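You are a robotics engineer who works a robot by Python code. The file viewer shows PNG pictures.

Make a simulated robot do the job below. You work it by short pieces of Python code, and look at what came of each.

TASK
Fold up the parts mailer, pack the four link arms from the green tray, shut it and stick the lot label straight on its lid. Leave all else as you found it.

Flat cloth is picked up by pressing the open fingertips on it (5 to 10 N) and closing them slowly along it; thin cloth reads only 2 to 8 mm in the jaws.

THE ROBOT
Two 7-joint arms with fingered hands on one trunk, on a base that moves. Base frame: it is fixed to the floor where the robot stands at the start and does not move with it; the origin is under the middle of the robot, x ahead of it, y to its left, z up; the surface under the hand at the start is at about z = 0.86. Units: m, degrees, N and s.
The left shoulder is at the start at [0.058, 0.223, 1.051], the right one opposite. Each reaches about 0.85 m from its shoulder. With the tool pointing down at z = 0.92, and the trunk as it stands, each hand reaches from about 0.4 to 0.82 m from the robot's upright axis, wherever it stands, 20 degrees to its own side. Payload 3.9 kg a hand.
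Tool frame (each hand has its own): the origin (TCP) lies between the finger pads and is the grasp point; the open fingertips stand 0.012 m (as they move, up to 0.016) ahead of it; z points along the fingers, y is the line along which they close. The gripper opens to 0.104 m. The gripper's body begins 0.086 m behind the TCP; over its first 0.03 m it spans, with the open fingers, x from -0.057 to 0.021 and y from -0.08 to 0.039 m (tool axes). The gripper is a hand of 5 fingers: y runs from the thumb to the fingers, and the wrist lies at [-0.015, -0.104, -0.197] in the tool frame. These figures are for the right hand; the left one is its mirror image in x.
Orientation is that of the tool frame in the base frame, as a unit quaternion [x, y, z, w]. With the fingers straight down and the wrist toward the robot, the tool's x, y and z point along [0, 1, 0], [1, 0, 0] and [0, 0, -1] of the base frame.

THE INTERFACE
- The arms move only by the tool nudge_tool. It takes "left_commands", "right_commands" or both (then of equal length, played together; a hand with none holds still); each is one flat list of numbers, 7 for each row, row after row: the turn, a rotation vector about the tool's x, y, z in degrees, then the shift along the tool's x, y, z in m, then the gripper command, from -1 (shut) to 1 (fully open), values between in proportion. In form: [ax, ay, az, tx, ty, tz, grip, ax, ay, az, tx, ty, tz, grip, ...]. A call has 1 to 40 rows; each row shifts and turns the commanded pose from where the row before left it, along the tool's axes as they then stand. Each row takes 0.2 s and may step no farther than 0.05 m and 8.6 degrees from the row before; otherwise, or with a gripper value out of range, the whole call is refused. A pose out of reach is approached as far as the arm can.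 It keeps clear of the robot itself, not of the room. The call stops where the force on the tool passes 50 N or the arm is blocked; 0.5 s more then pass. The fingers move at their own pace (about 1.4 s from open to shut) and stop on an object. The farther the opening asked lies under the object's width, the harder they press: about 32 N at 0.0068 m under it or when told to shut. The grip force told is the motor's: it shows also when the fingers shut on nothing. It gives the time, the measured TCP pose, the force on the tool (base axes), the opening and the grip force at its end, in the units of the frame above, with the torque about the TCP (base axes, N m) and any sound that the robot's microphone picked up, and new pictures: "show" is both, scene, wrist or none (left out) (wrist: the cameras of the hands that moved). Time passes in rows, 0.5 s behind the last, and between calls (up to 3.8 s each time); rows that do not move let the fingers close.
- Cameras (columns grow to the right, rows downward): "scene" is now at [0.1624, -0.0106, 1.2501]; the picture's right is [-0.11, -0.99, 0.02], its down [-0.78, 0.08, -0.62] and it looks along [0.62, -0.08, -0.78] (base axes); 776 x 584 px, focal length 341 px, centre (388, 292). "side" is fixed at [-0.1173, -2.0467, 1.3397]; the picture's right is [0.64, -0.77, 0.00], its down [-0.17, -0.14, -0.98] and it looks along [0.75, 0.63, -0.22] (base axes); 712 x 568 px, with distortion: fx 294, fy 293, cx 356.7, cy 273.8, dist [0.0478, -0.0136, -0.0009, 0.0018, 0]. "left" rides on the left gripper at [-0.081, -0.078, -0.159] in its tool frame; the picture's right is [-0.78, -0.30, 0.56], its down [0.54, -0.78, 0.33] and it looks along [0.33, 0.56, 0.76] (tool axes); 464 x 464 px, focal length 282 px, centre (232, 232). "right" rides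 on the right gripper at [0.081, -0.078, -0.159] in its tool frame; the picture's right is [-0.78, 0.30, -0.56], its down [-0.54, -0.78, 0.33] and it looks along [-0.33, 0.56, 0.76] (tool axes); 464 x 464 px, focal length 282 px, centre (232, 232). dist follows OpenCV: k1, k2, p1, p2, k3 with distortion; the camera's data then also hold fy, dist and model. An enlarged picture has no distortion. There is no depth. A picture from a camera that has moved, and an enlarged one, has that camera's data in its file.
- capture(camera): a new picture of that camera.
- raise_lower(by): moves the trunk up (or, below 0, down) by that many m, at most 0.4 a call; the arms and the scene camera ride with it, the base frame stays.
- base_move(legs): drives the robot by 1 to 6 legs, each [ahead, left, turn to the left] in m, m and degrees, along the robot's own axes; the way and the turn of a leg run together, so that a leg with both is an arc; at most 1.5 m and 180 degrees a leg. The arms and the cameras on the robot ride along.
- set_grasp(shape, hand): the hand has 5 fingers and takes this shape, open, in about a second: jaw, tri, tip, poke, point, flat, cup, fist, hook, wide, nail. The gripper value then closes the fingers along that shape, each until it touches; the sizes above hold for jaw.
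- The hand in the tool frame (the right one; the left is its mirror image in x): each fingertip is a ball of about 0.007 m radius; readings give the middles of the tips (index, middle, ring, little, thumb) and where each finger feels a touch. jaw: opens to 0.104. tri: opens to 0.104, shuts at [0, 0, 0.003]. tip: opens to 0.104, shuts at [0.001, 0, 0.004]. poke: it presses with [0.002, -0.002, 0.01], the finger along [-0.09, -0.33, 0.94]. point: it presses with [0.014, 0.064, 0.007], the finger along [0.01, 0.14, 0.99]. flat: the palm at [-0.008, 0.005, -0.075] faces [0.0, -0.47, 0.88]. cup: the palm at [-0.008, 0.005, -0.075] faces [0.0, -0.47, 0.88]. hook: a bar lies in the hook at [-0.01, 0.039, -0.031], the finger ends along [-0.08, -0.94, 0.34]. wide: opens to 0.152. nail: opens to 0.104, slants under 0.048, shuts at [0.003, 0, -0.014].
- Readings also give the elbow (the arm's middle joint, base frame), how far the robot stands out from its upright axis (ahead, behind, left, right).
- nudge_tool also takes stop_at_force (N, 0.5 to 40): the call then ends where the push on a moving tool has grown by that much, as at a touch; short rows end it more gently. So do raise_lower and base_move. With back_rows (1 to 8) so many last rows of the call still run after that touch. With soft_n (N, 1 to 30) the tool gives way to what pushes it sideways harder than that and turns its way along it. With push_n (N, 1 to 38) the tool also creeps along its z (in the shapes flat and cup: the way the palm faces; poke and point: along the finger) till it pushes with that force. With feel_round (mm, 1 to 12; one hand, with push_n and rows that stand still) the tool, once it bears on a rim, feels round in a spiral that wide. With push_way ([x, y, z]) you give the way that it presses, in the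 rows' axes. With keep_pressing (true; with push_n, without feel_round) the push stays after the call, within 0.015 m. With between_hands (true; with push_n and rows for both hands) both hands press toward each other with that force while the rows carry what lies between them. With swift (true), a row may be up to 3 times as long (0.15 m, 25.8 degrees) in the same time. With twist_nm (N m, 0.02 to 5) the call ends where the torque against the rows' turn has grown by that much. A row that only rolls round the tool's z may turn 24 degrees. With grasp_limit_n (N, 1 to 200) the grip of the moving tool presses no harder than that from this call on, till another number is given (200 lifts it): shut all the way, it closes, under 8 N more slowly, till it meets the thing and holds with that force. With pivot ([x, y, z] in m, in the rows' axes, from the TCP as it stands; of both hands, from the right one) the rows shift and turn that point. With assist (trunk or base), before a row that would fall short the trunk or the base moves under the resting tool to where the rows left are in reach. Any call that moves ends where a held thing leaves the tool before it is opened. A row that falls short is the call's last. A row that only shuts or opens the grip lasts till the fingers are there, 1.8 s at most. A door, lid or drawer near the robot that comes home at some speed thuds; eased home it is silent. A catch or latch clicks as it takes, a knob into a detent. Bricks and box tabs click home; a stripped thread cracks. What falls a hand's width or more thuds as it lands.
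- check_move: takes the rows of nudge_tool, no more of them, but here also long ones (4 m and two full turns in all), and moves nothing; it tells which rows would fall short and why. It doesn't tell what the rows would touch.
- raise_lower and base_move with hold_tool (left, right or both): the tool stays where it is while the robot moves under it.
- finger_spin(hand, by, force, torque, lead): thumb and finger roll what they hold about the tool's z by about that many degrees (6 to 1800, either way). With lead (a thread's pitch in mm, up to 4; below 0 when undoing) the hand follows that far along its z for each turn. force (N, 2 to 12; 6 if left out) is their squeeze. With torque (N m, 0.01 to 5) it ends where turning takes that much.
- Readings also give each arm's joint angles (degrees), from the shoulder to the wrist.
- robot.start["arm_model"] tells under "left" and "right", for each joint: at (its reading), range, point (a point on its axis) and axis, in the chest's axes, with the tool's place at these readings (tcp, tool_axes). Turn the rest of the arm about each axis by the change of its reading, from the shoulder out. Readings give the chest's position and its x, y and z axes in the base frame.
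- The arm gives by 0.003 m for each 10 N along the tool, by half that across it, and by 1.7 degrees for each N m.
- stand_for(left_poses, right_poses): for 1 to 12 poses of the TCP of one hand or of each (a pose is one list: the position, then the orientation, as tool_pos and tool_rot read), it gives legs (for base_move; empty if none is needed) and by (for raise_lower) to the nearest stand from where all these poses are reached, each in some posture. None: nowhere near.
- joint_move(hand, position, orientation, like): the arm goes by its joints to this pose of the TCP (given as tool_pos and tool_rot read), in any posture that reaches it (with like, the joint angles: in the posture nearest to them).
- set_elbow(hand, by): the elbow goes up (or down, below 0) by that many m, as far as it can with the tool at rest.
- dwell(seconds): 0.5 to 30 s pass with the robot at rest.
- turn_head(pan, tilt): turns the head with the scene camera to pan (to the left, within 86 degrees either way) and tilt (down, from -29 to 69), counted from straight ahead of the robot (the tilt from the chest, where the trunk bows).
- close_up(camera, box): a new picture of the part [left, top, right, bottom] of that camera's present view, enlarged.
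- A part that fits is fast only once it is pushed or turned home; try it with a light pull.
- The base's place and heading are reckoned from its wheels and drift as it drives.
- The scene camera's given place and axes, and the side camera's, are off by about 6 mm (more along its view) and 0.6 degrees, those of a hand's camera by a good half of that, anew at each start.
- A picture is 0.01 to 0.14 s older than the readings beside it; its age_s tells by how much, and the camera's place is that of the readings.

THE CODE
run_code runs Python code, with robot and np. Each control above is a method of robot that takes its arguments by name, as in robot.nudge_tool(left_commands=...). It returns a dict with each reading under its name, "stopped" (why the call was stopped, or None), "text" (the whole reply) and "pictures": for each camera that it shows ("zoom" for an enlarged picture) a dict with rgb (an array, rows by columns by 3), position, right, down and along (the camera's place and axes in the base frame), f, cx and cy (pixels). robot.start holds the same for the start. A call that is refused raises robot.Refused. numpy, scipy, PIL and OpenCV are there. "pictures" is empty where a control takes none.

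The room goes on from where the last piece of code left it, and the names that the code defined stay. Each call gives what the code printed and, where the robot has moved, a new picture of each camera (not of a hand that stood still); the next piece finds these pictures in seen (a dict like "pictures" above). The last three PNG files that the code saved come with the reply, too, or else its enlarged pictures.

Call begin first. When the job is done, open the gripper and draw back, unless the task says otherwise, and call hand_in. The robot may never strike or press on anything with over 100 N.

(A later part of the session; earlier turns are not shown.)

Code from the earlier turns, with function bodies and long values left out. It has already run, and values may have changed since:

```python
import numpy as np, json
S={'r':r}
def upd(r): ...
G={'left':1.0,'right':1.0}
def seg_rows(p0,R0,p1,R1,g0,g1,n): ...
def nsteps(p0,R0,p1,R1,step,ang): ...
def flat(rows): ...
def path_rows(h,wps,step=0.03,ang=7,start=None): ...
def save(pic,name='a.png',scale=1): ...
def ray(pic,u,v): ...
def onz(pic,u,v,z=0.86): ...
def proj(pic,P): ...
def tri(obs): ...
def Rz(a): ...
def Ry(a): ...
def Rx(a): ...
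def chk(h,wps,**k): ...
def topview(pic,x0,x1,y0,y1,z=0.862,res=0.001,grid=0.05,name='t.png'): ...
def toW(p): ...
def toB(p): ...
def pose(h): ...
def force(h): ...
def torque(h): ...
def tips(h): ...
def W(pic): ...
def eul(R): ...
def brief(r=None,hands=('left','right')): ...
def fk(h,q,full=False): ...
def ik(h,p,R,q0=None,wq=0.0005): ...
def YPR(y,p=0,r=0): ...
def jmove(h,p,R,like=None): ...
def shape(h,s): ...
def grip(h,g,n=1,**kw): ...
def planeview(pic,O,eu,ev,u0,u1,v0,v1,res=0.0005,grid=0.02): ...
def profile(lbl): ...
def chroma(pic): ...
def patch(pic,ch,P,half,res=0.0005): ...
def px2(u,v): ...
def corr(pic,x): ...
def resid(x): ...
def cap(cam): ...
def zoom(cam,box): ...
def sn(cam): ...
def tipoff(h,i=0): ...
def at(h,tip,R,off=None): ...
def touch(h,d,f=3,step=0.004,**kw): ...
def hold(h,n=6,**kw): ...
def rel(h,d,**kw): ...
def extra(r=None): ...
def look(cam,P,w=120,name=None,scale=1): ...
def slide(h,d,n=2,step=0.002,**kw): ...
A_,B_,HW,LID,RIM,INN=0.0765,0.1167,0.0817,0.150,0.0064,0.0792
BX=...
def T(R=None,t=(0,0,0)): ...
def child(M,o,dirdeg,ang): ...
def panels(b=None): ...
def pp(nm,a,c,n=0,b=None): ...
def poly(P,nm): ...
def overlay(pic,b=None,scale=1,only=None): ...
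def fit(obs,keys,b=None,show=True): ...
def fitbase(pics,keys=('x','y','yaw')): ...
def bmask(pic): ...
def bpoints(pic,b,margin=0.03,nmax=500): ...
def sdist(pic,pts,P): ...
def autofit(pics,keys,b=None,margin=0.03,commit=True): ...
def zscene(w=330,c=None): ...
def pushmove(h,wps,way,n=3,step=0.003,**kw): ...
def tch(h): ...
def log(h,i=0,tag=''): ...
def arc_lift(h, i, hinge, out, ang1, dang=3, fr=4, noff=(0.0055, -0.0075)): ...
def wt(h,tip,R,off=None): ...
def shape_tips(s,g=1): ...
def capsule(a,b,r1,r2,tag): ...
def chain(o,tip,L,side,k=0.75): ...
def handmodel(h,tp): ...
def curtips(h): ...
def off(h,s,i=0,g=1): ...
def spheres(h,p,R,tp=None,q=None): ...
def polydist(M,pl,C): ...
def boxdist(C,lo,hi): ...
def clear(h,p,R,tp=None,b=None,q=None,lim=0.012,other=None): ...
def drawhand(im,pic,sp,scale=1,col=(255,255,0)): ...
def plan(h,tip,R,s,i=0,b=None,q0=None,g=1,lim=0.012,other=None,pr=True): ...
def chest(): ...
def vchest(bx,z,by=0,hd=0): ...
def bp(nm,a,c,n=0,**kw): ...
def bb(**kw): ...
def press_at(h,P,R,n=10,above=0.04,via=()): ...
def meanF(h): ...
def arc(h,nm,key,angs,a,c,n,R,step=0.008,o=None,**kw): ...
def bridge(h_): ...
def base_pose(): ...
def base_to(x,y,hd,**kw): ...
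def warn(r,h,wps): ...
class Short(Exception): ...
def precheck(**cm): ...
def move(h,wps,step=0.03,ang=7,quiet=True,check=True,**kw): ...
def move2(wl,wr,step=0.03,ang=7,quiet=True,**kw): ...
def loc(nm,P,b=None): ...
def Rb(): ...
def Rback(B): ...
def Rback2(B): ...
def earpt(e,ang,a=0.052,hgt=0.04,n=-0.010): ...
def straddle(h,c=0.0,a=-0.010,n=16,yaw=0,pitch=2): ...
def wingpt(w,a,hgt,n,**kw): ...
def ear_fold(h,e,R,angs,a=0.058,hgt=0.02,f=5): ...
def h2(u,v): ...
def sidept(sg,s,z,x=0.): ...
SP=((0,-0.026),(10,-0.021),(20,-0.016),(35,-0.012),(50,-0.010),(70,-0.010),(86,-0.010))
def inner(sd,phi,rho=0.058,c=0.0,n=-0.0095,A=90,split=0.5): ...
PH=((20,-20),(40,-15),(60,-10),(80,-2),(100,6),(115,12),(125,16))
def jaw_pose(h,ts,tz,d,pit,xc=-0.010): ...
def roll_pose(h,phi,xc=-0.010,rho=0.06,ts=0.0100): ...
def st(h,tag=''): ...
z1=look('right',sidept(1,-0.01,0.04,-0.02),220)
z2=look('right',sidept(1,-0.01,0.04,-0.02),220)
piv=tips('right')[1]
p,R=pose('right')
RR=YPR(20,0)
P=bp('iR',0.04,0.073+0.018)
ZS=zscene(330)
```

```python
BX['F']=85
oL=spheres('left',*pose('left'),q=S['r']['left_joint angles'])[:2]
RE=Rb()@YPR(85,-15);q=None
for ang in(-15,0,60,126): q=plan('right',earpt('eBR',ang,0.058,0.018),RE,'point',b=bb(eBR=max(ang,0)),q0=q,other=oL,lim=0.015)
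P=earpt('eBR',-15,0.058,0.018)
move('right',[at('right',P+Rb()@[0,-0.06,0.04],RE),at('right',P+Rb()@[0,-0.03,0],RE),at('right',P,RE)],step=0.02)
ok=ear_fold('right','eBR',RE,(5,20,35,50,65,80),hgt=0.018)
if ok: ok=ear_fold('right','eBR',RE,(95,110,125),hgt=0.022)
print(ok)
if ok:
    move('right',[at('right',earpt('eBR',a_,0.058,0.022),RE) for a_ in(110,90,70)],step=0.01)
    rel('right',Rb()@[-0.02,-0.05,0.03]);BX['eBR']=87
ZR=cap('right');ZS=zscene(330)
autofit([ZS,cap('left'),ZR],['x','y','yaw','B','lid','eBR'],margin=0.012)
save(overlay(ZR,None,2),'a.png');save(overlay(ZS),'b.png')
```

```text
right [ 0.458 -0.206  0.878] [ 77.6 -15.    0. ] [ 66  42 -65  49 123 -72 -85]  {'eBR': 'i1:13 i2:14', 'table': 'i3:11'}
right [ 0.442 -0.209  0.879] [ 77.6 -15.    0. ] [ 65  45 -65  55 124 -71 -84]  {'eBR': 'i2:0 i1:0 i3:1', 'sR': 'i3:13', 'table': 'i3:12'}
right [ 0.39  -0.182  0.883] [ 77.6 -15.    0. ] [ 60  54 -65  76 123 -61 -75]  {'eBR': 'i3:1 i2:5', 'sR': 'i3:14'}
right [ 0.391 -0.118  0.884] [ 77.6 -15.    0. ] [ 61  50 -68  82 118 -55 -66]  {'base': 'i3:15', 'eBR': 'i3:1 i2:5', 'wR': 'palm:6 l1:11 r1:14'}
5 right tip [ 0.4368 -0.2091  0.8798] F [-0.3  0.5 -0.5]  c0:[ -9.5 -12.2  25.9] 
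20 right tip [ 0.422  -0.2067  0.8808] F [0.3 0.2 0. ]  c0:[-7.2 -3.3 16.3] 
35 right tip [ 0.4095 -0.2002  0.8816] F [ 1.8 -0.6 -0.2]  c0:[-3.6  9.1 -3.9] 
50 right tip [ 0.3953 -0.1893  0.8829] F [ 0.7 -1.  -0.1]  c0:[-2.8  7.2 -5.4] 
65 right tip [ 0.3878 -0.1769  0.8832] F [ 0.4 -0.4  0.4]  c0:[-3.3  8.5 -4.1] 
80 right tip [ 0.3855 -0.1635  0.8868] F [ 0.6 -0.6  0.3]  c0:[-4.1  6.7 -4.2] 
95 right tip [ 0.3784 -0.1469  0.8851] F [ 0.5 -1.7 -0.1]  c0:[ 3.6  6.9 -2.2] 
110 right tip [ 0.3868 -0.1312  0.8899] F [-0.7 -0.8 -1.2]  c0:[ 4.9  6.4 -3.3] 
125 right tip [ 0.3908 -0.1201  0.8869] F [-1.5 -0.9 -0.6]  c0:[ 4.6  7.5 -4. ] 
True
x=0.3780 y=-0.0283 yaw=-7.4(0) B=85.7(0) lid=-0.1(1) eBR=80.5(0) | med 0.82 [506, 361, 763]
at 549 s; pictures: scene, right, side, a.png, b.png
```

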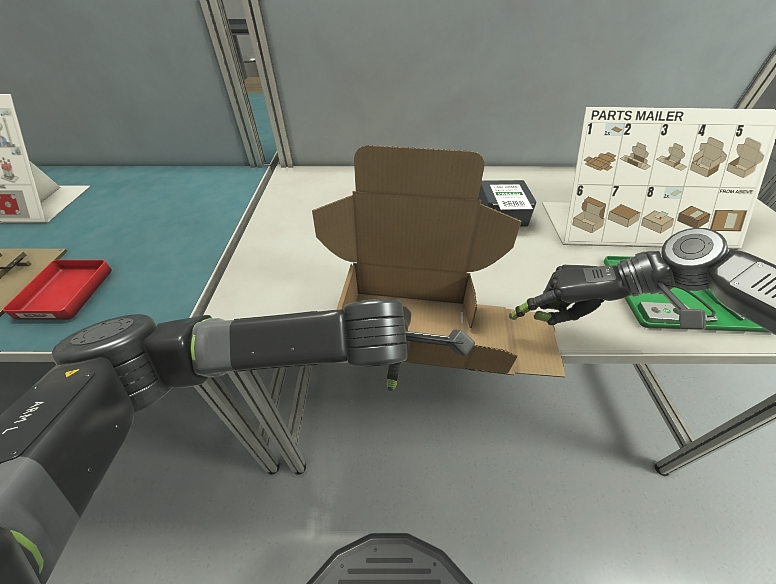

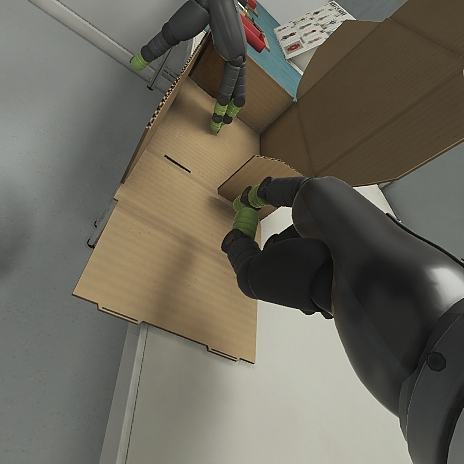

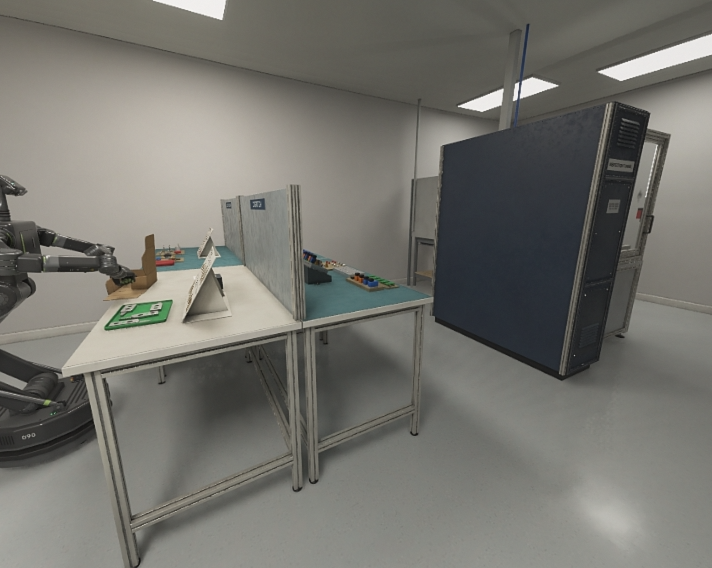

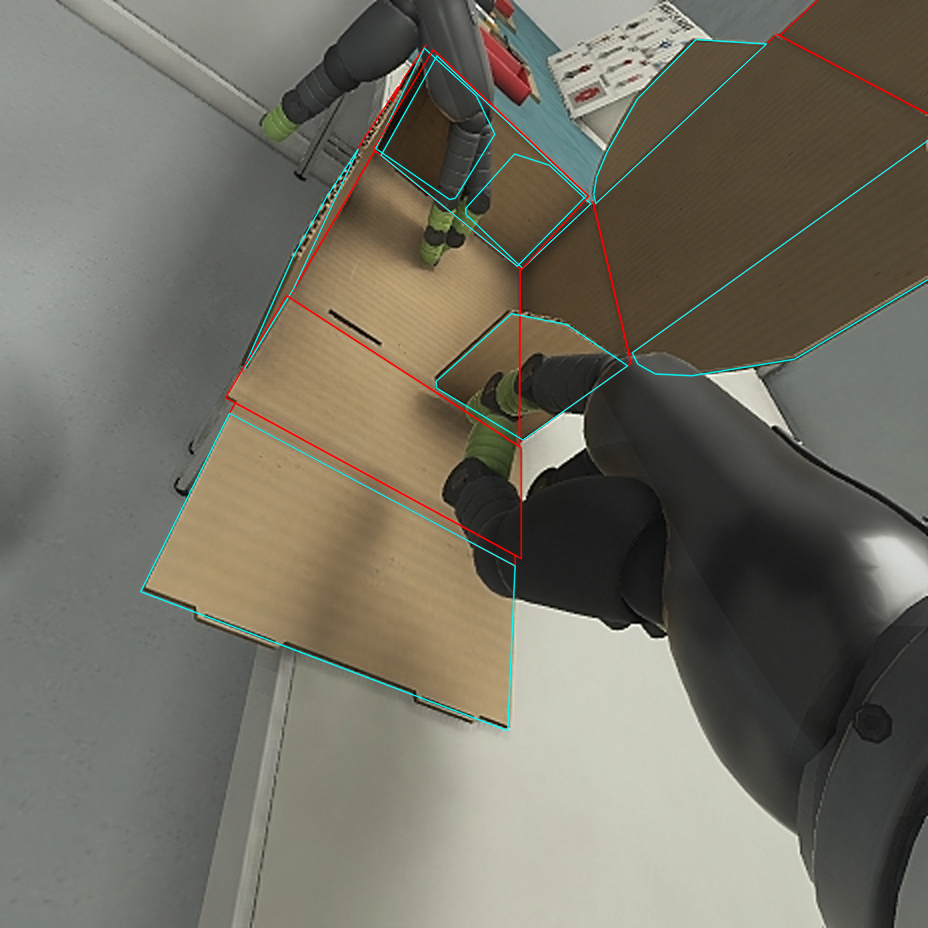

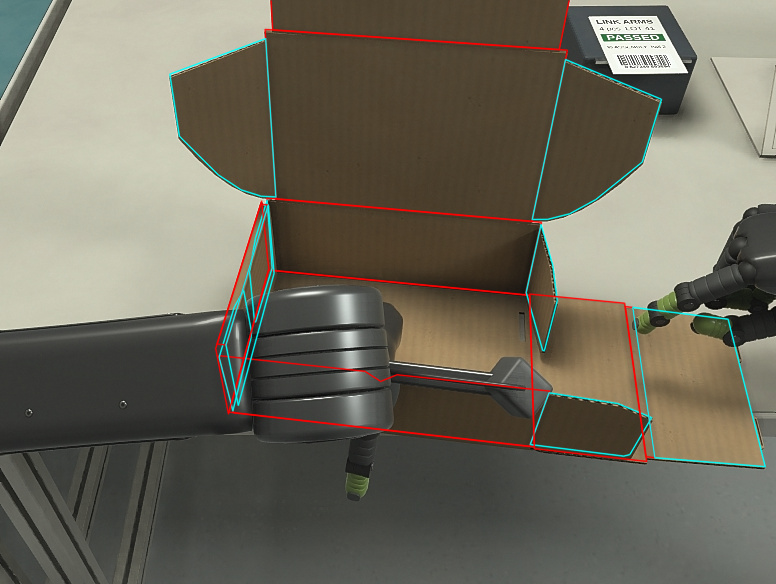

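```python
move('right',[at('right',earpt('eBR',70,0.058,0.022),RE),at('right',earpt('eBR',100,0.058,0.022),RE)],step=0.01)
ok=ear_fold('right','eBR',RE,(118,131),hgt=0.022)
move('right',[at('right',earpt('eBR',a_,0.058,0.022),RE) for a_ in(110,90,70)],step=0.01)
BX['eBR']=86
RE2=Rb()@YPR(65,-15);q=None
for ang in(-18,0,60,90,128): q=plan('right',earpt('eFR',ang,0.058,0.02),RE2,'point',b=bb(eFR=max(ang,0)),q0=q,other=oL,lim=0.015)
P=earpt('eFR',-18,0.058,0.02)
move('right',[at('right',bp('eFR',0.11,-0.05,0.05),RE),at('right',bp('eFR',0.11,-0.05,-0.03),RE2),at('right',P,RE2)],step=0.015)
ok=ear_fold('right','eFR',RE2,(5,20,35,50,65,80))
if ok: ok=ear_fold('right','eFR',RE2,(95,112,128),hgt=0.022)
print(ok)
if ok:
    move('right',[at('right',earpt('eFR',a_,0.058,0.022),RE2) for a_ in(110,90,70)],step=0.01)
    rel('right',Rb()@[0,-0.05,0.03]);BX['eFR']=85
ZR=cap('right');ZS=zscene(330)
autofit([ZS,cap('left'),ZR],['x','y','yaw','B','lid','eBR'],margin=0.012)
save(overlay(ZR,None,2),'a.png');save(overlay(ZS),'b.png')
```

```text
118 right tip [ 0.388  -0.1266  0.8861] F [-0.8 -1.4  0. ]  c0:[ 5.2  6.6 -2.4] 
131 right tip [ 0.3956 -0.1125  0.8885] F [-1.  -0.8  0.5]  c0:[ 4.3  6.7 -4.1] 
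right [ 0.252 -0.179  0.88 ] [ 57.6 -15.    0. ] [ 62  85 -89 124 108 -20 -45]  {}
right [ 0.269 -0.187  0.881] [ 57.6 -15.    0. ] [ 62  84 -88 120 113 -22 -49]  {'eFR': 'i2:0 i3:1 i1:2', 'sR': 'i3:14'}
right [ 0.326 -0.174  0.886] [ 57.6 -15.    0. ] [ 66  75 -87 111 111 -26 -45]  {'eFR': 'i3:1 i2:5'}
right [ 0.342 -0.148  0.887] [ 57.6 -15.    0. ] [ 69  70 -88 110 104 -26 -36]  {'eFR': 'i3:1 i2:6'}
right [ 0.341 -0.11   0.886] [ 57.6 -15.    0. ] [ 70  66 -90 113  90 -24 -21]  {'eFR': 'i3:1 i2:5 i1:13'}
5 right tip [ 0.2724 -0.1886  0.8817] F [-0.4  0.5  0.3]  
20 right tip [ 0.2887 -0.1865  0.8828] F [-1.6  0.2 -0.8]  c0:[ 6.5  4.3 -3.4] 
35 right tip [ 0.3041 -0.188   0.8846] F [-1.6 -0.4  0.1]  c0:[ 7.1  4.6 -4.3] 
50 right tip [ 0.3193 -0.1789  0.8847] F [-1.6 -0.7 -0.4]  c0:[ 7.1  3.5 -4.4] 
65 right tip [ 0.3273 -0.1711  0.8858] F [-1.2 -0.8  0.3]  c0:[ 7.   4.8 -3.2] 
80 right tip [ 0.3394 -0.1572  0.887 ] F [-0.9 -0.8  0.4]  c0:[-0.5  8.1 -4. ] 
95 right tip [ 0.3428 -0.1429  0.8886] F [-0.9 -0.2 -0.2]  c0:[-0.1  7.6 -3.2] 
112 right tip [ 0.3449 -0.1256  0.89  ] F [-0.3 -0.6 -0.3]  c0:[-0.3  8.3 -4.6] 
128 right tip [ 0.3401 -0.1092  0.8864] F [ 0.5 -1.   0.7]  c0:[-2.   8.1 -2.1] 
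True
x=0.3776 y=-0.0282 yaw=-7.5(0) B=86.0(0) lid=-0.9(1) eBR=89.5(0) | med 0.67 [507, 414, 502]
at 576 s; pictures: scene, right, side, a.png, b.png
```

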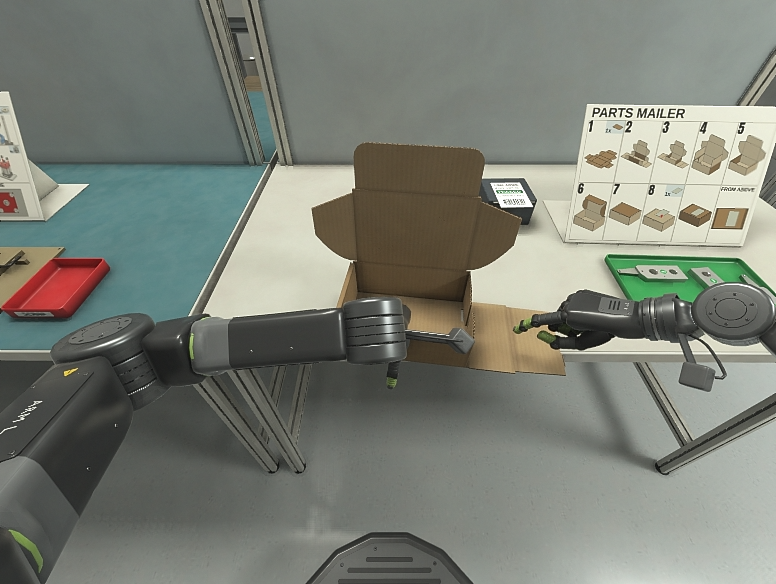

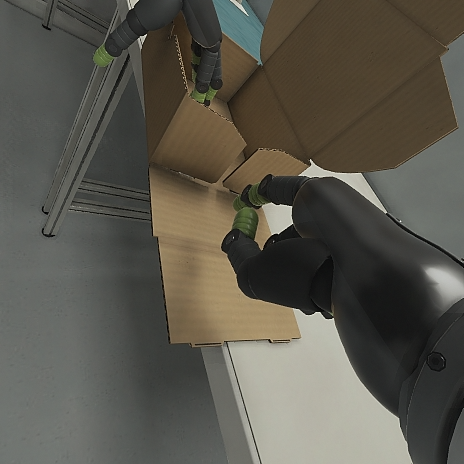

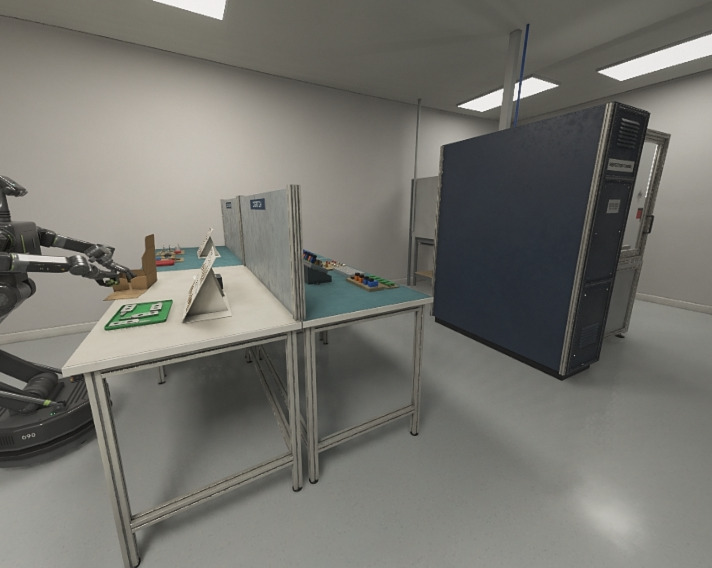

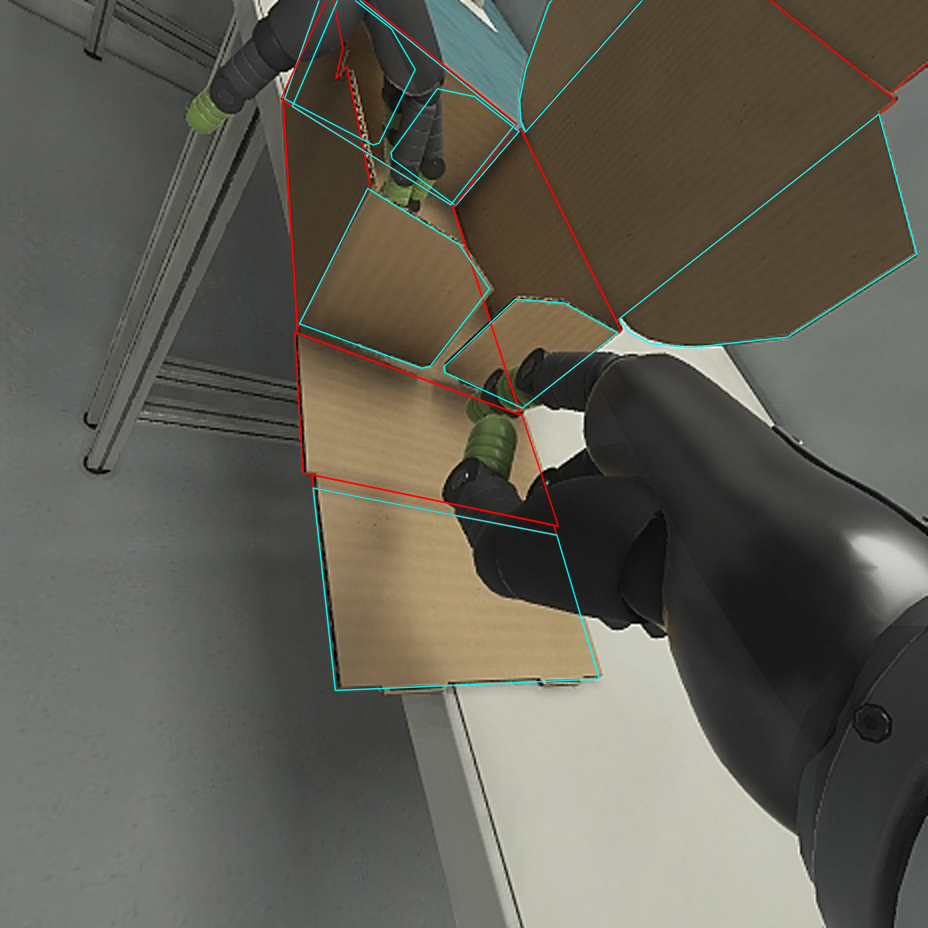

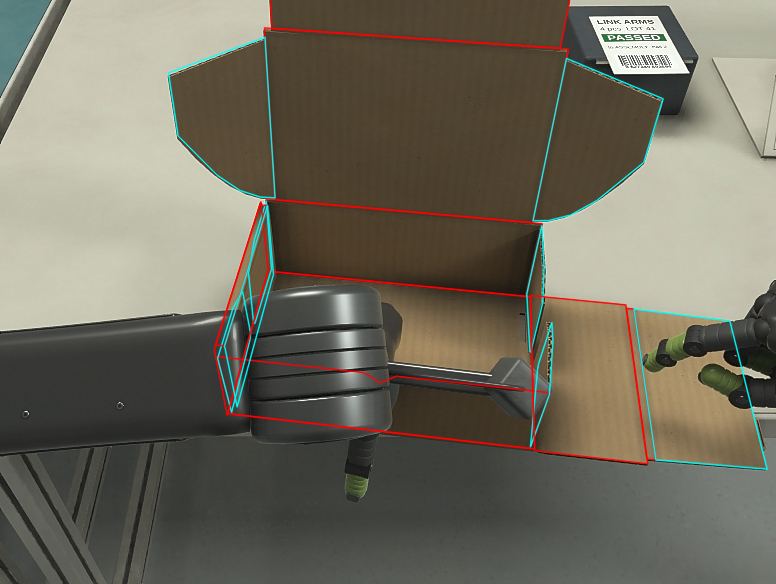

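```python
RS=Rb()@YPR(25,-42);q=None
for A,n in SP:
    P=bp('sR',0.058,-0.058,n,sR=A);q=plan('right',P,RS,'point',b=bb(sR=A),q0=q,other=oL)
P0_=bp('sR',0.058,-0.058,-0.030)
move('right',[at('right',[0.27,-0.25,0.94],Rb()@YPR(45,-25)),at('right',P0_+[-0.06,0.0,0.06],RS),at('right',P0_+[-0.06,0,0],RS),at('right',P0_,RS)],step=0.02)
log('right')
ims=[]
for A,n in list(SP[1:5])+[(60,-0.0095),(70,-0.0095),(80,-0.0095),(88,-0.0095)]:
    r=move('right',[at('right',bp('sR',0.058,-0.057,n,sR=A),RS)],step=0.005,stop_at_force=7);log('right',0,A)
    if A>=60: ims.append(look('scene',sidept(-1,0.01,0.1),170)['rgb'][::2,::2])
    if r['stopped']: break
BX['sR']=A
if ims: save(np.hstack(ims),'a.png')
ZS=zscene(400)
autofit([ZS,cap('right'),cap('left')],['x','y','yaw','B','lid'],margin=0.012)
save(overlay(ZS),'b.png')
```

```text
right [ 0.297 -0.194  0.836] [ 17.5 -42.    0. ] [ 26  69 -86 120 111  52 -56]  {'sR': 'i2:-2 i1:-1 i3:7', 'rR': 'i2:4 i1:4', 'iR': 'i1:8 i2:9'}
right [ 0.297 -0.197  0.851] [ 17.5 -42.    0. ] [ 27  71 -85 123 112  51 -57]  {'sR': 'i2:-4 i1:-2 i3:3', 'rR': 'i2:1 i1:3 i3:11', 'iR': 'i1:6 i2:6'}
right [ 0.297 -0.196  0.867] [ 17.5 -42.    0. ] [ 27  73 -85 126 114  51 -59]  {'sR': 'i2:-5 i1:-2 i3:-1', 'rR': 'i2:-1 i1:2 i3:8', 'iR': 'i2:4 i1:4'}
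right [ 0.298 -0.19   0.885] [ 17.5 -42.    0. ] [ 29  74 -84 129 118  51 -63]  {'sR': 'i2:-5 i3:-2 i1:-1', 'rR': 'i2:-2 i1:3 i3:6', 'iR': 'i2:2 i1:3 i3:12'}
right [ 0.299 -0.181  0.9  ] [ 17.5 -42.    0. ] [ 30  74 -84 132 122  51 -67]  {'sR': 'i2:-1 i3:-1 i1:2', 'rR': 'i2:0 i1:5 i3:6', 'iR': 'i2:3 i1:5 i3:11'}
right [ 0.301 -0.165  0.913] [ 17.5 -42.    0. ] [ 32  72 -83 135 127  53 -72]  {'sR': 'i3:1 i2:3 i1:10', 'rR': 'i2:6 i3:8 i1:11', 'iR': 'i2:9 i1:12'}
right [ 0.303 -0.15   0.919] [ 17.5 -42.    0. ] [ 33  70 -83 136 130  55 -76]  {'eFR': 'i3:6', 'sR': 'i3:1 i2:6', 'rR': 'i2:11 i3:11'}
 right tip [ 0.2985 -0.1957  0.83  ] F [0.3 0.2 0.5]  
10 right tip [ 0.2977 -0.1952  0.8524] F [-1.8  0.3 -1.5]  c0:[-21.2  -7.5  24.6] 
20 right tip [ 0.2981 -0.1964  0.8674] F [-1.3  0.1 -3.1]  c0:[-20.8  -5.8  24.6] 
35 right tip [ 0.2973 -0.1901  0.884 ] F [-0.8 -0.4 -1.9]  c0:[-19.2  -3.   23.5] 
50 right tip [ 0.302  -0.1801  0.9011] F [ 0.4 -1.2 -1.7]  c0:[-13.7   0.4  17.3] 
60 right tip [ 0.3014 -0.1739  0.9086] F [-0.1 -1.4 -1.3]  c0:[-12.1   2.5  14.1] 
70 right tip [ 0.3008 -0.1662  0.912 ] F [ 0.1 -1.7 -1. ]  c0:[1.1 5.9 6.9] 
80 right tip [ 0.3032 -0.1556  0.9169] F [ 0.2 -1.9 -1.2]  c0:[ 7.1  6.8 -1.1] 
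88 right tip [ 0.3049 -0.1473  0.9196] F [ 0.  -2.6 -1.7]  c0:[ 6.   7.  -1.7] 
x=0.3783 y=-0.0277 yaw=-7.5(0) B=86.0(1) lid=-0.7(1) | med 0.97 [385, 219, 498]
at 589 s; pictures: scene, right, side, a.png, b.png
```

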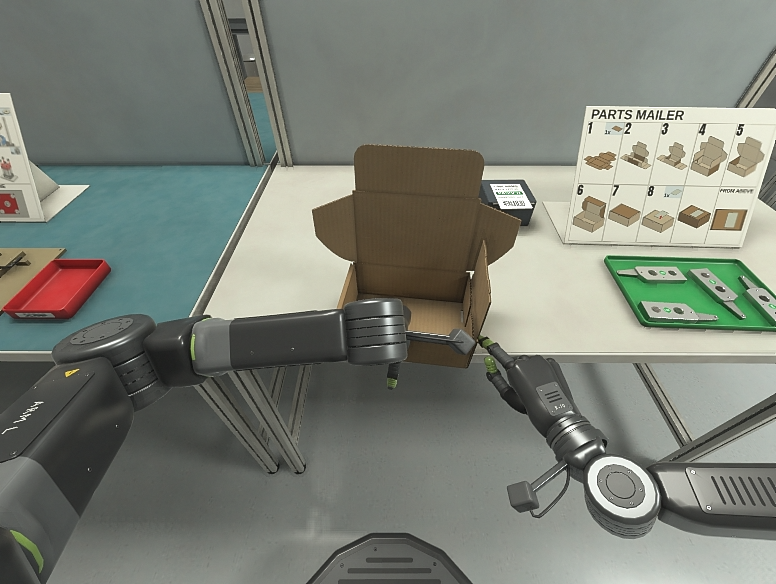

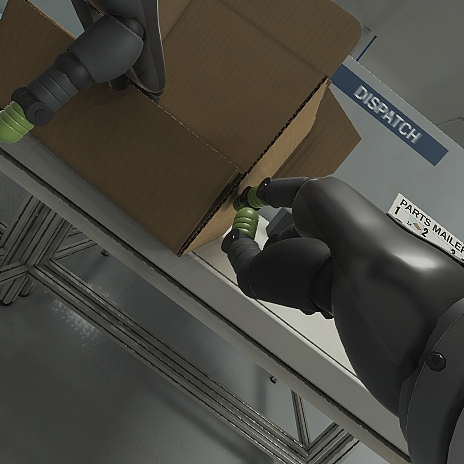

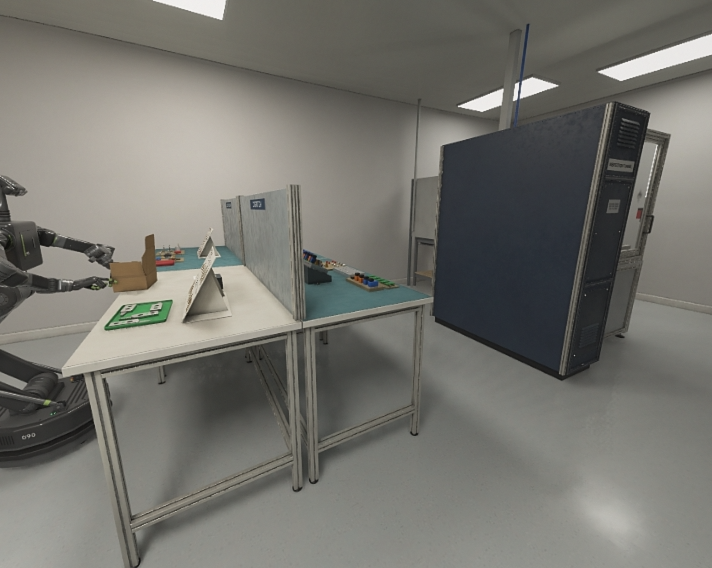

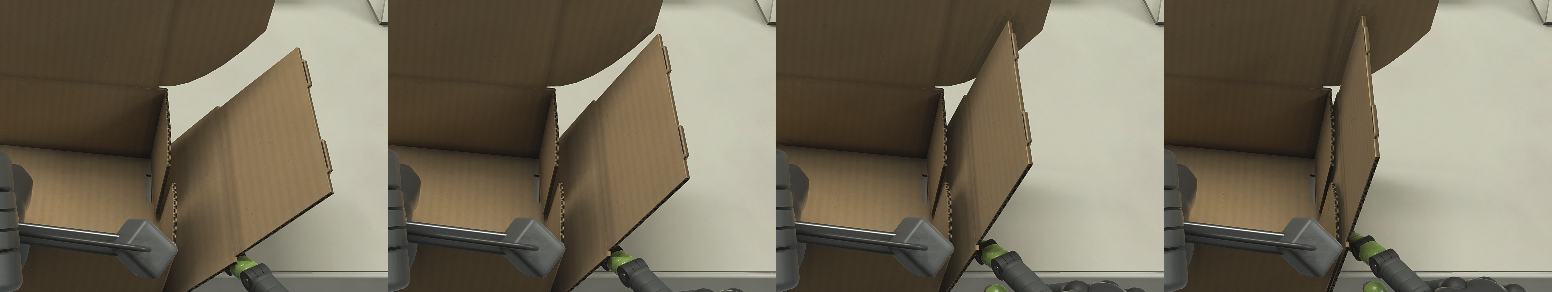

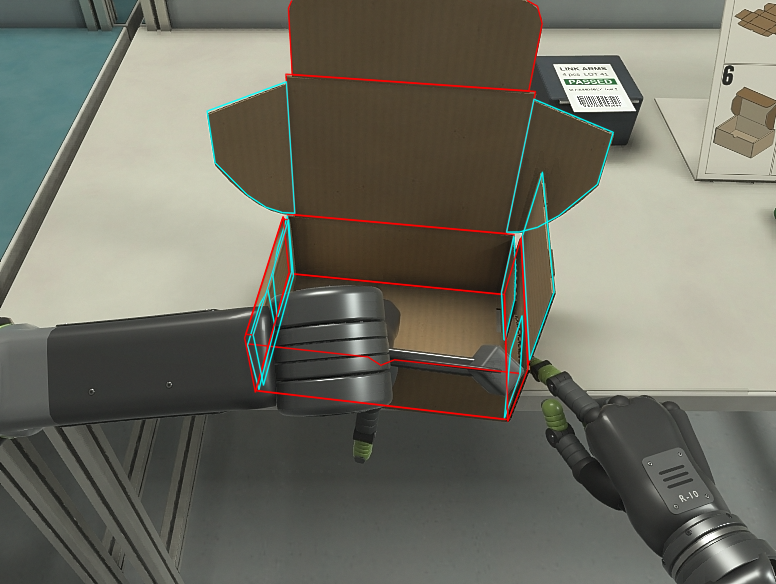

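```python
BX.update(sR=90,eFR=90,eBR=90)
WP=[]
for rho,c,yw,pt in((-0.02,-0.05,45,-35),(0.015,-0.04,65,-28),(0.058,-0.025,80,-22)):
    P,b=inner('R',0,rho,c,n=-0.0125);WP.append(at('right',P,Rb()@YPR(yw,pt)));plan('right',P,Rb()@YPR(yw,pt),'point',b=b,other=oL)
move('right',WP,step=0.006,ang=3);log('right');print(S['r']['right_joint angles'])
ims=[]
for phi,pt in PH:
    P,b=inner('R',phi,0.058,-0.022);R=Rb()@YPR(85,pt)
    r=move('right',[at('right',P,R)],step=0.005,stop_at_force=7);log('right',0,phi)
    ims.append(look('scene',sidept(-1,-0.02,0.09),150)['rgb'][::2,::2])
    if r['stopped']: break
save(np.hstack(ims[-4:]),'a.png')
if not r['stopped']:
    move('right',[at('right',sidept(-1,s,z_,-0.022),Rb()@YPR(85,pt)) for s,z_,pt in((-0.06,0.09,5),(-0.04,0.14,0),(0.0,0.185,-5),(0.06,0.20,-10))],step=0.01)
    BX.update(sR=66,rR=38,iR=38)
ZS=zscene(330);save(overlay(ZS),'c.png')
```

```text
right [ 0.312 -0.149  0.93 ] [ 37.5 -35.   -0. ] [  69   80 -107  130  130   21  -63]  {'eFR': 'i3:7', 'sR': 'i3:3 i2:11', 'rR': 'i3:9 i2:11'}
right [ 0.322 -0.151  0.965] [ 57.5 -28.    0. ] [ 80  79 -99 117 139 -18 -68]  {'rR': 'i3:11', 'iR': 'i3:4 i2:11'}
right [ 0.337 -0.153  1.008] [ 72.5 -22.    0. ] [ 92  71 -99 103 141 -44 -67]  {'iR': 'i3:4 i2:10'}
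 right tip [ 0.3368 -0.1522  1.0089] F [-0.4 -1.  -0.1]  c0:[-2.2  6.8 -3.1] 
[92.9, 70.3, -98.2, 103.3, 140.0, -43.9, -65.3]
20 right tip [ 0.3421 -0.1281  1.0082] F [-0.1 -0.6  0.8]  c0:[ 2.7  7.7 -1.5] 
40 right tip [ 0.3459 -0.1085  0.9999] F [-0.1 -1.9  1.4]  c0:[ 0.   6.3 -2.7] 
60 right tip [ 0.348  -0.091   0.9872] F [ 0.3 -2.1  1.3]  c0:[-0.7  6.8 -3.5] 
80 right tip [ 0.3501 -0.0803  0.9681] F [ 0.2 -0.2  1.8]  c0:[-1.3  5.5 -5.3] 
100 right tip [ 0.3491 -0.0783  0.949 ] F [0.6 0.8 1.8]  c0:[ 0.6  0.4 -5.1] 
115 right tip [ 0.3489 -0.0818  0.928 ] F [0.7 0.8 1.9]  c0:[ 0.2 -2.4 -4.8] 
125 right tip [ 0.3483 -0.0829  0.9222] F [ 0.7 -0.1  2.6]  c0:[-0.6 -1.7 -5.2]
at 608 s; pictures: scene, right, side, a.png, c.png
```

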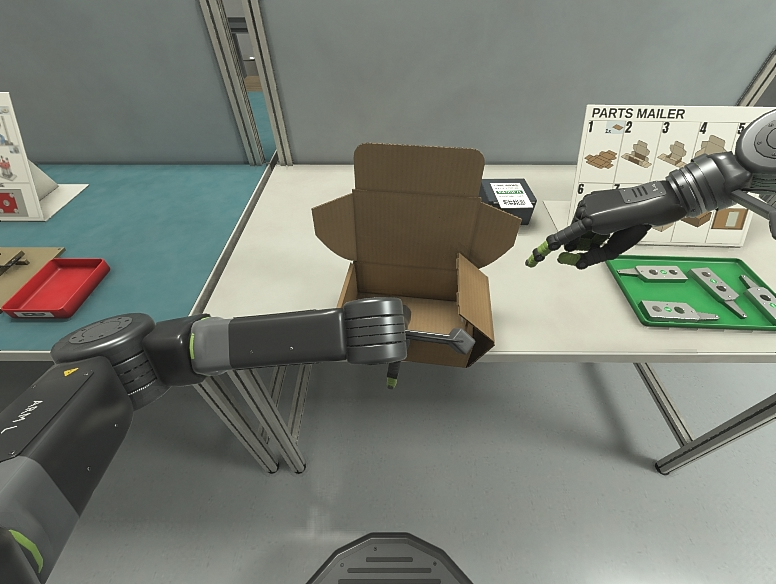

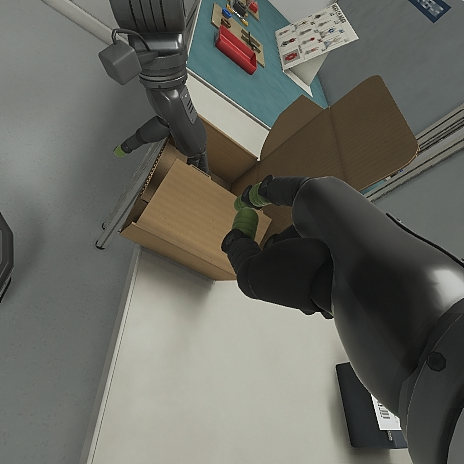

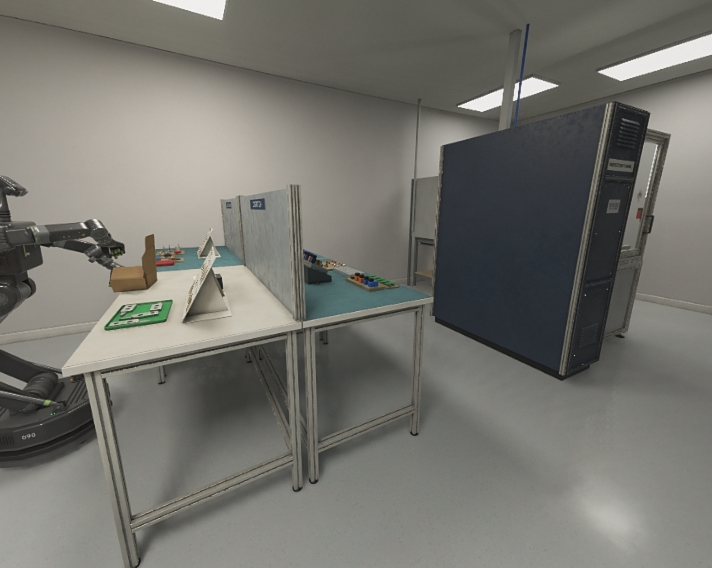

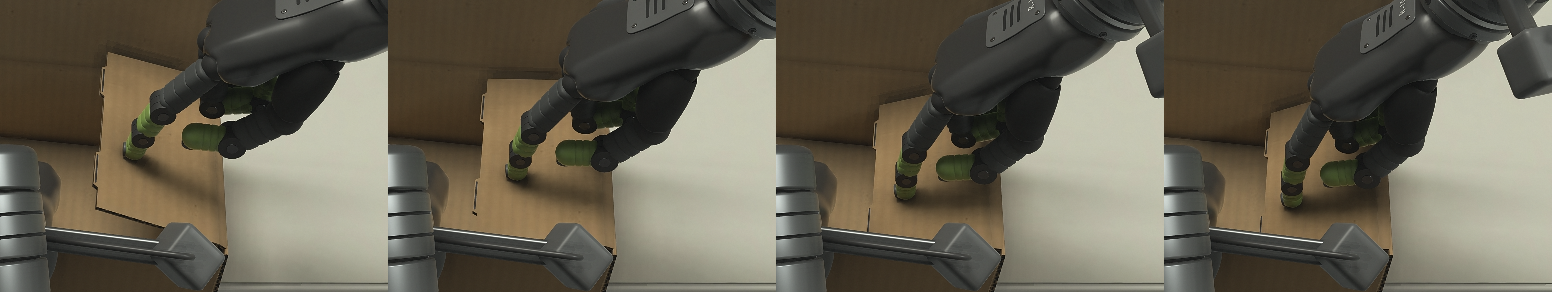

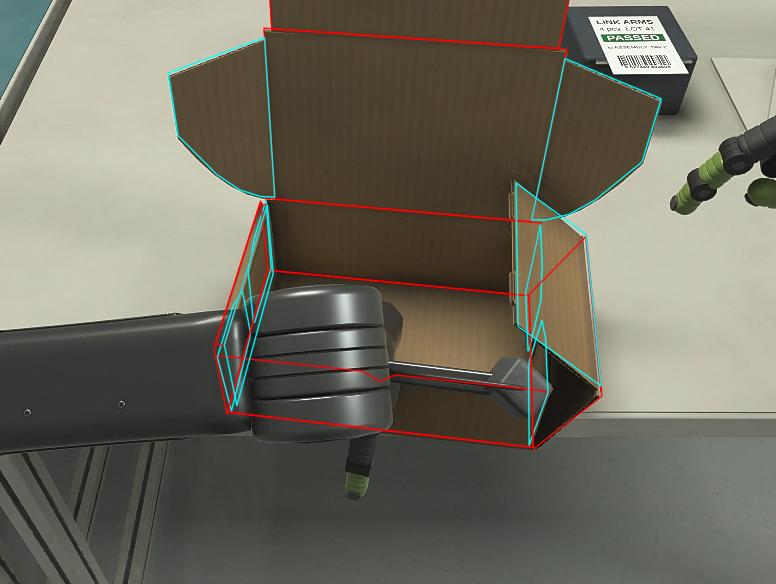

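```python
shape('right','jaw');grip('right',0.3,grasp_limit_n=25)
APP=[jaw_pose('right',0.075,0.12,0.082,-30),jaw_pose('right',0.056,0.088,0.082,-30),jaw_pose('right',0.035,0.07,0.082,-26),jaw_pose('right',0.012,0.066,0.082,-18)]
move('right',APP[:1],step=0.015)
for w in APP[1:]:
    r=move('right',[w],step=0.006,stop_at_force=8);st('right')
ims=[]
for phi in(110,121,130,138,146,153,160):
    w=roll_pose('right',phi)
    move('right',[(w[0],w[1],G['right'])] if phi<135 else [w],step=0.005)
    if phi<135 and abs(w[2]-G['right'])>0.06: grip('right',w[2])
    st('right',phi)
    ims.append(look('left',sidept(-1,-0.01,0.05,0),260)['rgb'])
    if np.linalg.norm(force('right'))>12: break
save(np.hstack(ims[-5::2]),'a.png')
```

```text
finger s,z -0.0164 0.1272 thumb 0.0554 0.0863 w 0.0661 ff 0.1 F [-0.6  0.4  0.1]  
 finger s,z -0.0386 0.1045 thumb 0.0361 0.0691 w 0.066 ff 0.0 F [-0.1 -0.   0.4] m 
 finger s,z -0.0654 0.0898 thumb 0.0133 0.0648 w 0.0663 ff 0.0 F [ 1.  -0.   0.3] m 
110 finger s,z -0.0648 0.0756 thumb 0.0096 0.0567 w 0.0613 ff 0.0 F [ 0.5 -1.   0. ] m 
121 finger s,z -0.0645 0.0644 thumb 0.0104 0.0501 w 0.0586 ff 0.1 F [-0.5  0.7  1.3] m 
130 finger s,z -0.0588 0.0535 thumb 0.0094 0.0427 w 0.0546 ff 0.1 F [-0.   1.3  1.5] im 
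138 finger s,z -0.0515 0.0442 thumb 0.0091 0.0366 w 0.0465 ff 6.1 F [-0.5 -1.1  2.3] imt 
146 finger s,z -0.0453 0.0410 thumb 0.0076 0.0353 w 0.0405 ff 2.3 F [ 0.1 -1.6  3.5] imt 
153 finger s,z -0.0372 0.0350 thumb 0.0089 0.0309 w 0.0325 ff 4.3 F [-0.6 -4.   4.1] it 
160 finger s,z -0.0299 0.0310 thumb 0.0062 0.0289 w 0.0296 ff 10.3 F [ 1.4 -8.5  2.2] imt
at 626 s; pictures: scene, right, side, a.png
```

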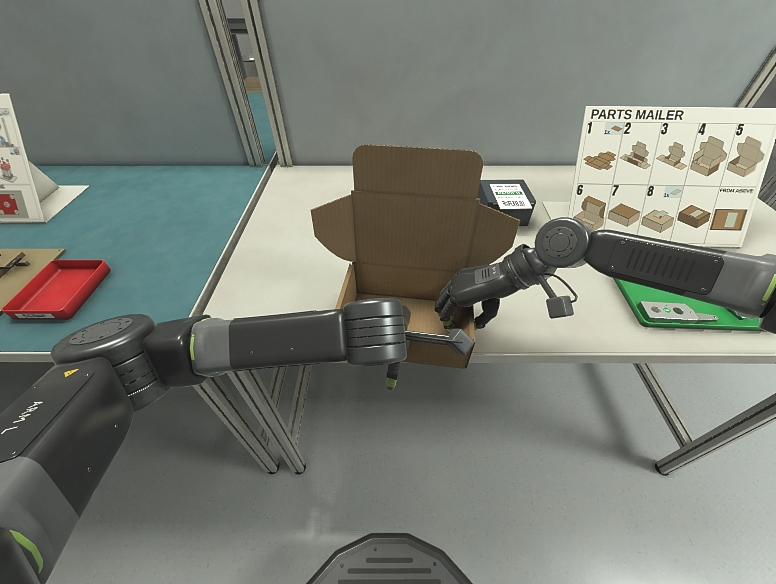

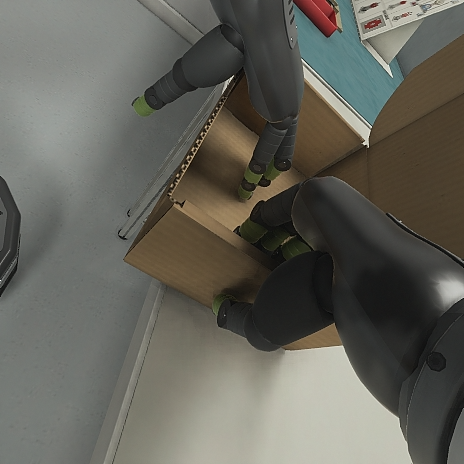

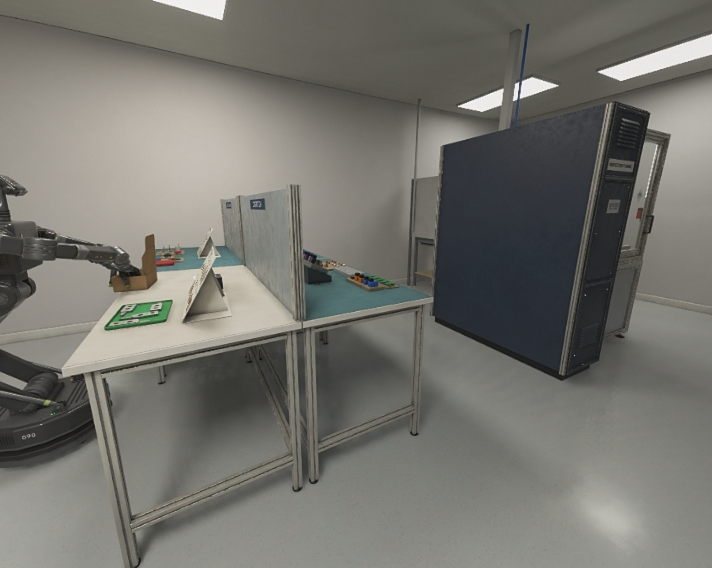

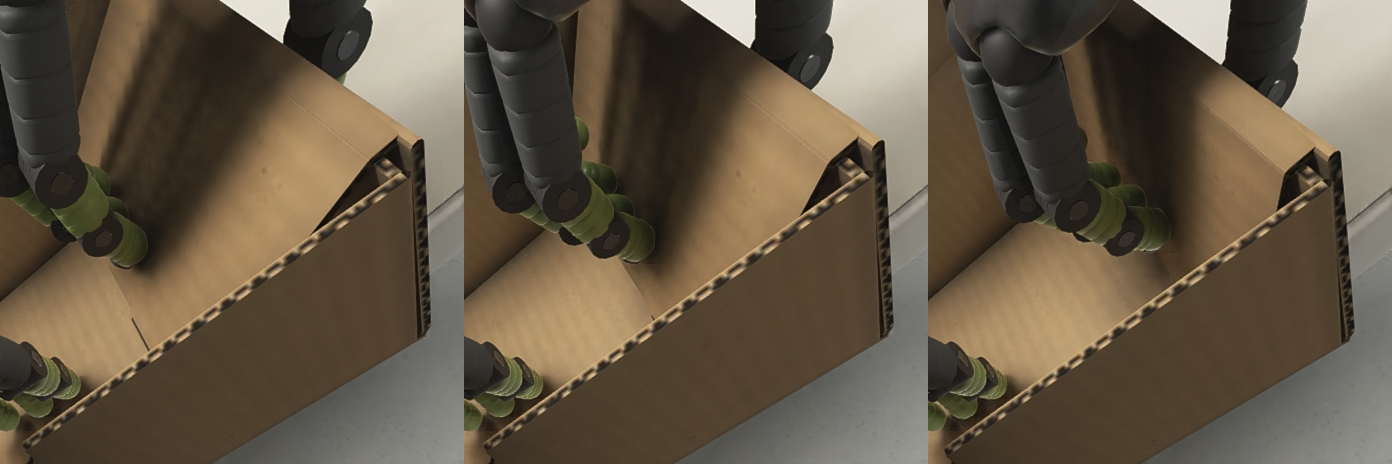

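```python
p,R=pose('right')
move('right',[(p+Rb()@[0,-0.004,0.002],R,-0.6)],grasp_limit_n=40);st('right','a')
grip('right',-1,n=2);st('right','b')
for k in range(5):
    if S['r']['right_gripper_width']<0.0125: break
    Fb=Rb().T@force('right')
    rel('right',Rb()@[0,float(np.clip(Fb[1]*0.0004,-0.002,0.002)),0.002]);st('right',k)
Fb=Rb().T@force('right');rel('right',Rb()@[0,float(np.clip(Fb[1]*0.0004,-0.003,0.003)),0]);st('right','c')
z1=look('left',sidept(-1,-0.01,0.04,-0.02),220)
if S['r']['right_gripper_width']<0.0125:
    grip('right',-0.68,n=3);st('right','open1')
    grip('right',-0.4,n=3);st('right','open2')
z2=look('left',sidept(-1,-0.01,0.04,-0.02),220)
save(np.hstack([z1['rgb'],z2['rgb']]),'a.png',1.3)
```

```text
a finger s,z -0.0289 0.0319 thumb 0.0058 0.0293 w 0.0235 ff 23.3 F [ 0.9 -3.4  0. ] imrt 
b finger s,z -0.0228 0.0310 thumb 0.0049 0.0292 w 0.0177 ff 31.9 F [ 2.9 -7.7 -0.8] imrt 
  !! heard: click, click
0 finger s,z -0.0178 0.0313 thumb 0.0010 0.0308 w 0.0104 ff 32.4 F [ 2.8 -6.   0.6] imrt 
   >> heard: click, click
  !! heard: click, click
c finger s,z -0.0154 0.0316 thumb 0.0027 0.0309 w 0.0094 ff 32.0 F [-0.3 -1.2 -0.5] imrlt 
   >> heard: click, click
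open1 finger s,z -0.0193 0.0352 thumb 0.0046 0.0340 w 0.0178 ff 0.1 F [-0.5 -0.4 -0.3] t 
open2 finger s,z -0.0306 0.0348 thumb 0.0165 0.0313 w 0.0318 ff 0.0 F [-0.1  0.8  0. ]
at 632 s; pictures: scene, right, side, a.png
```

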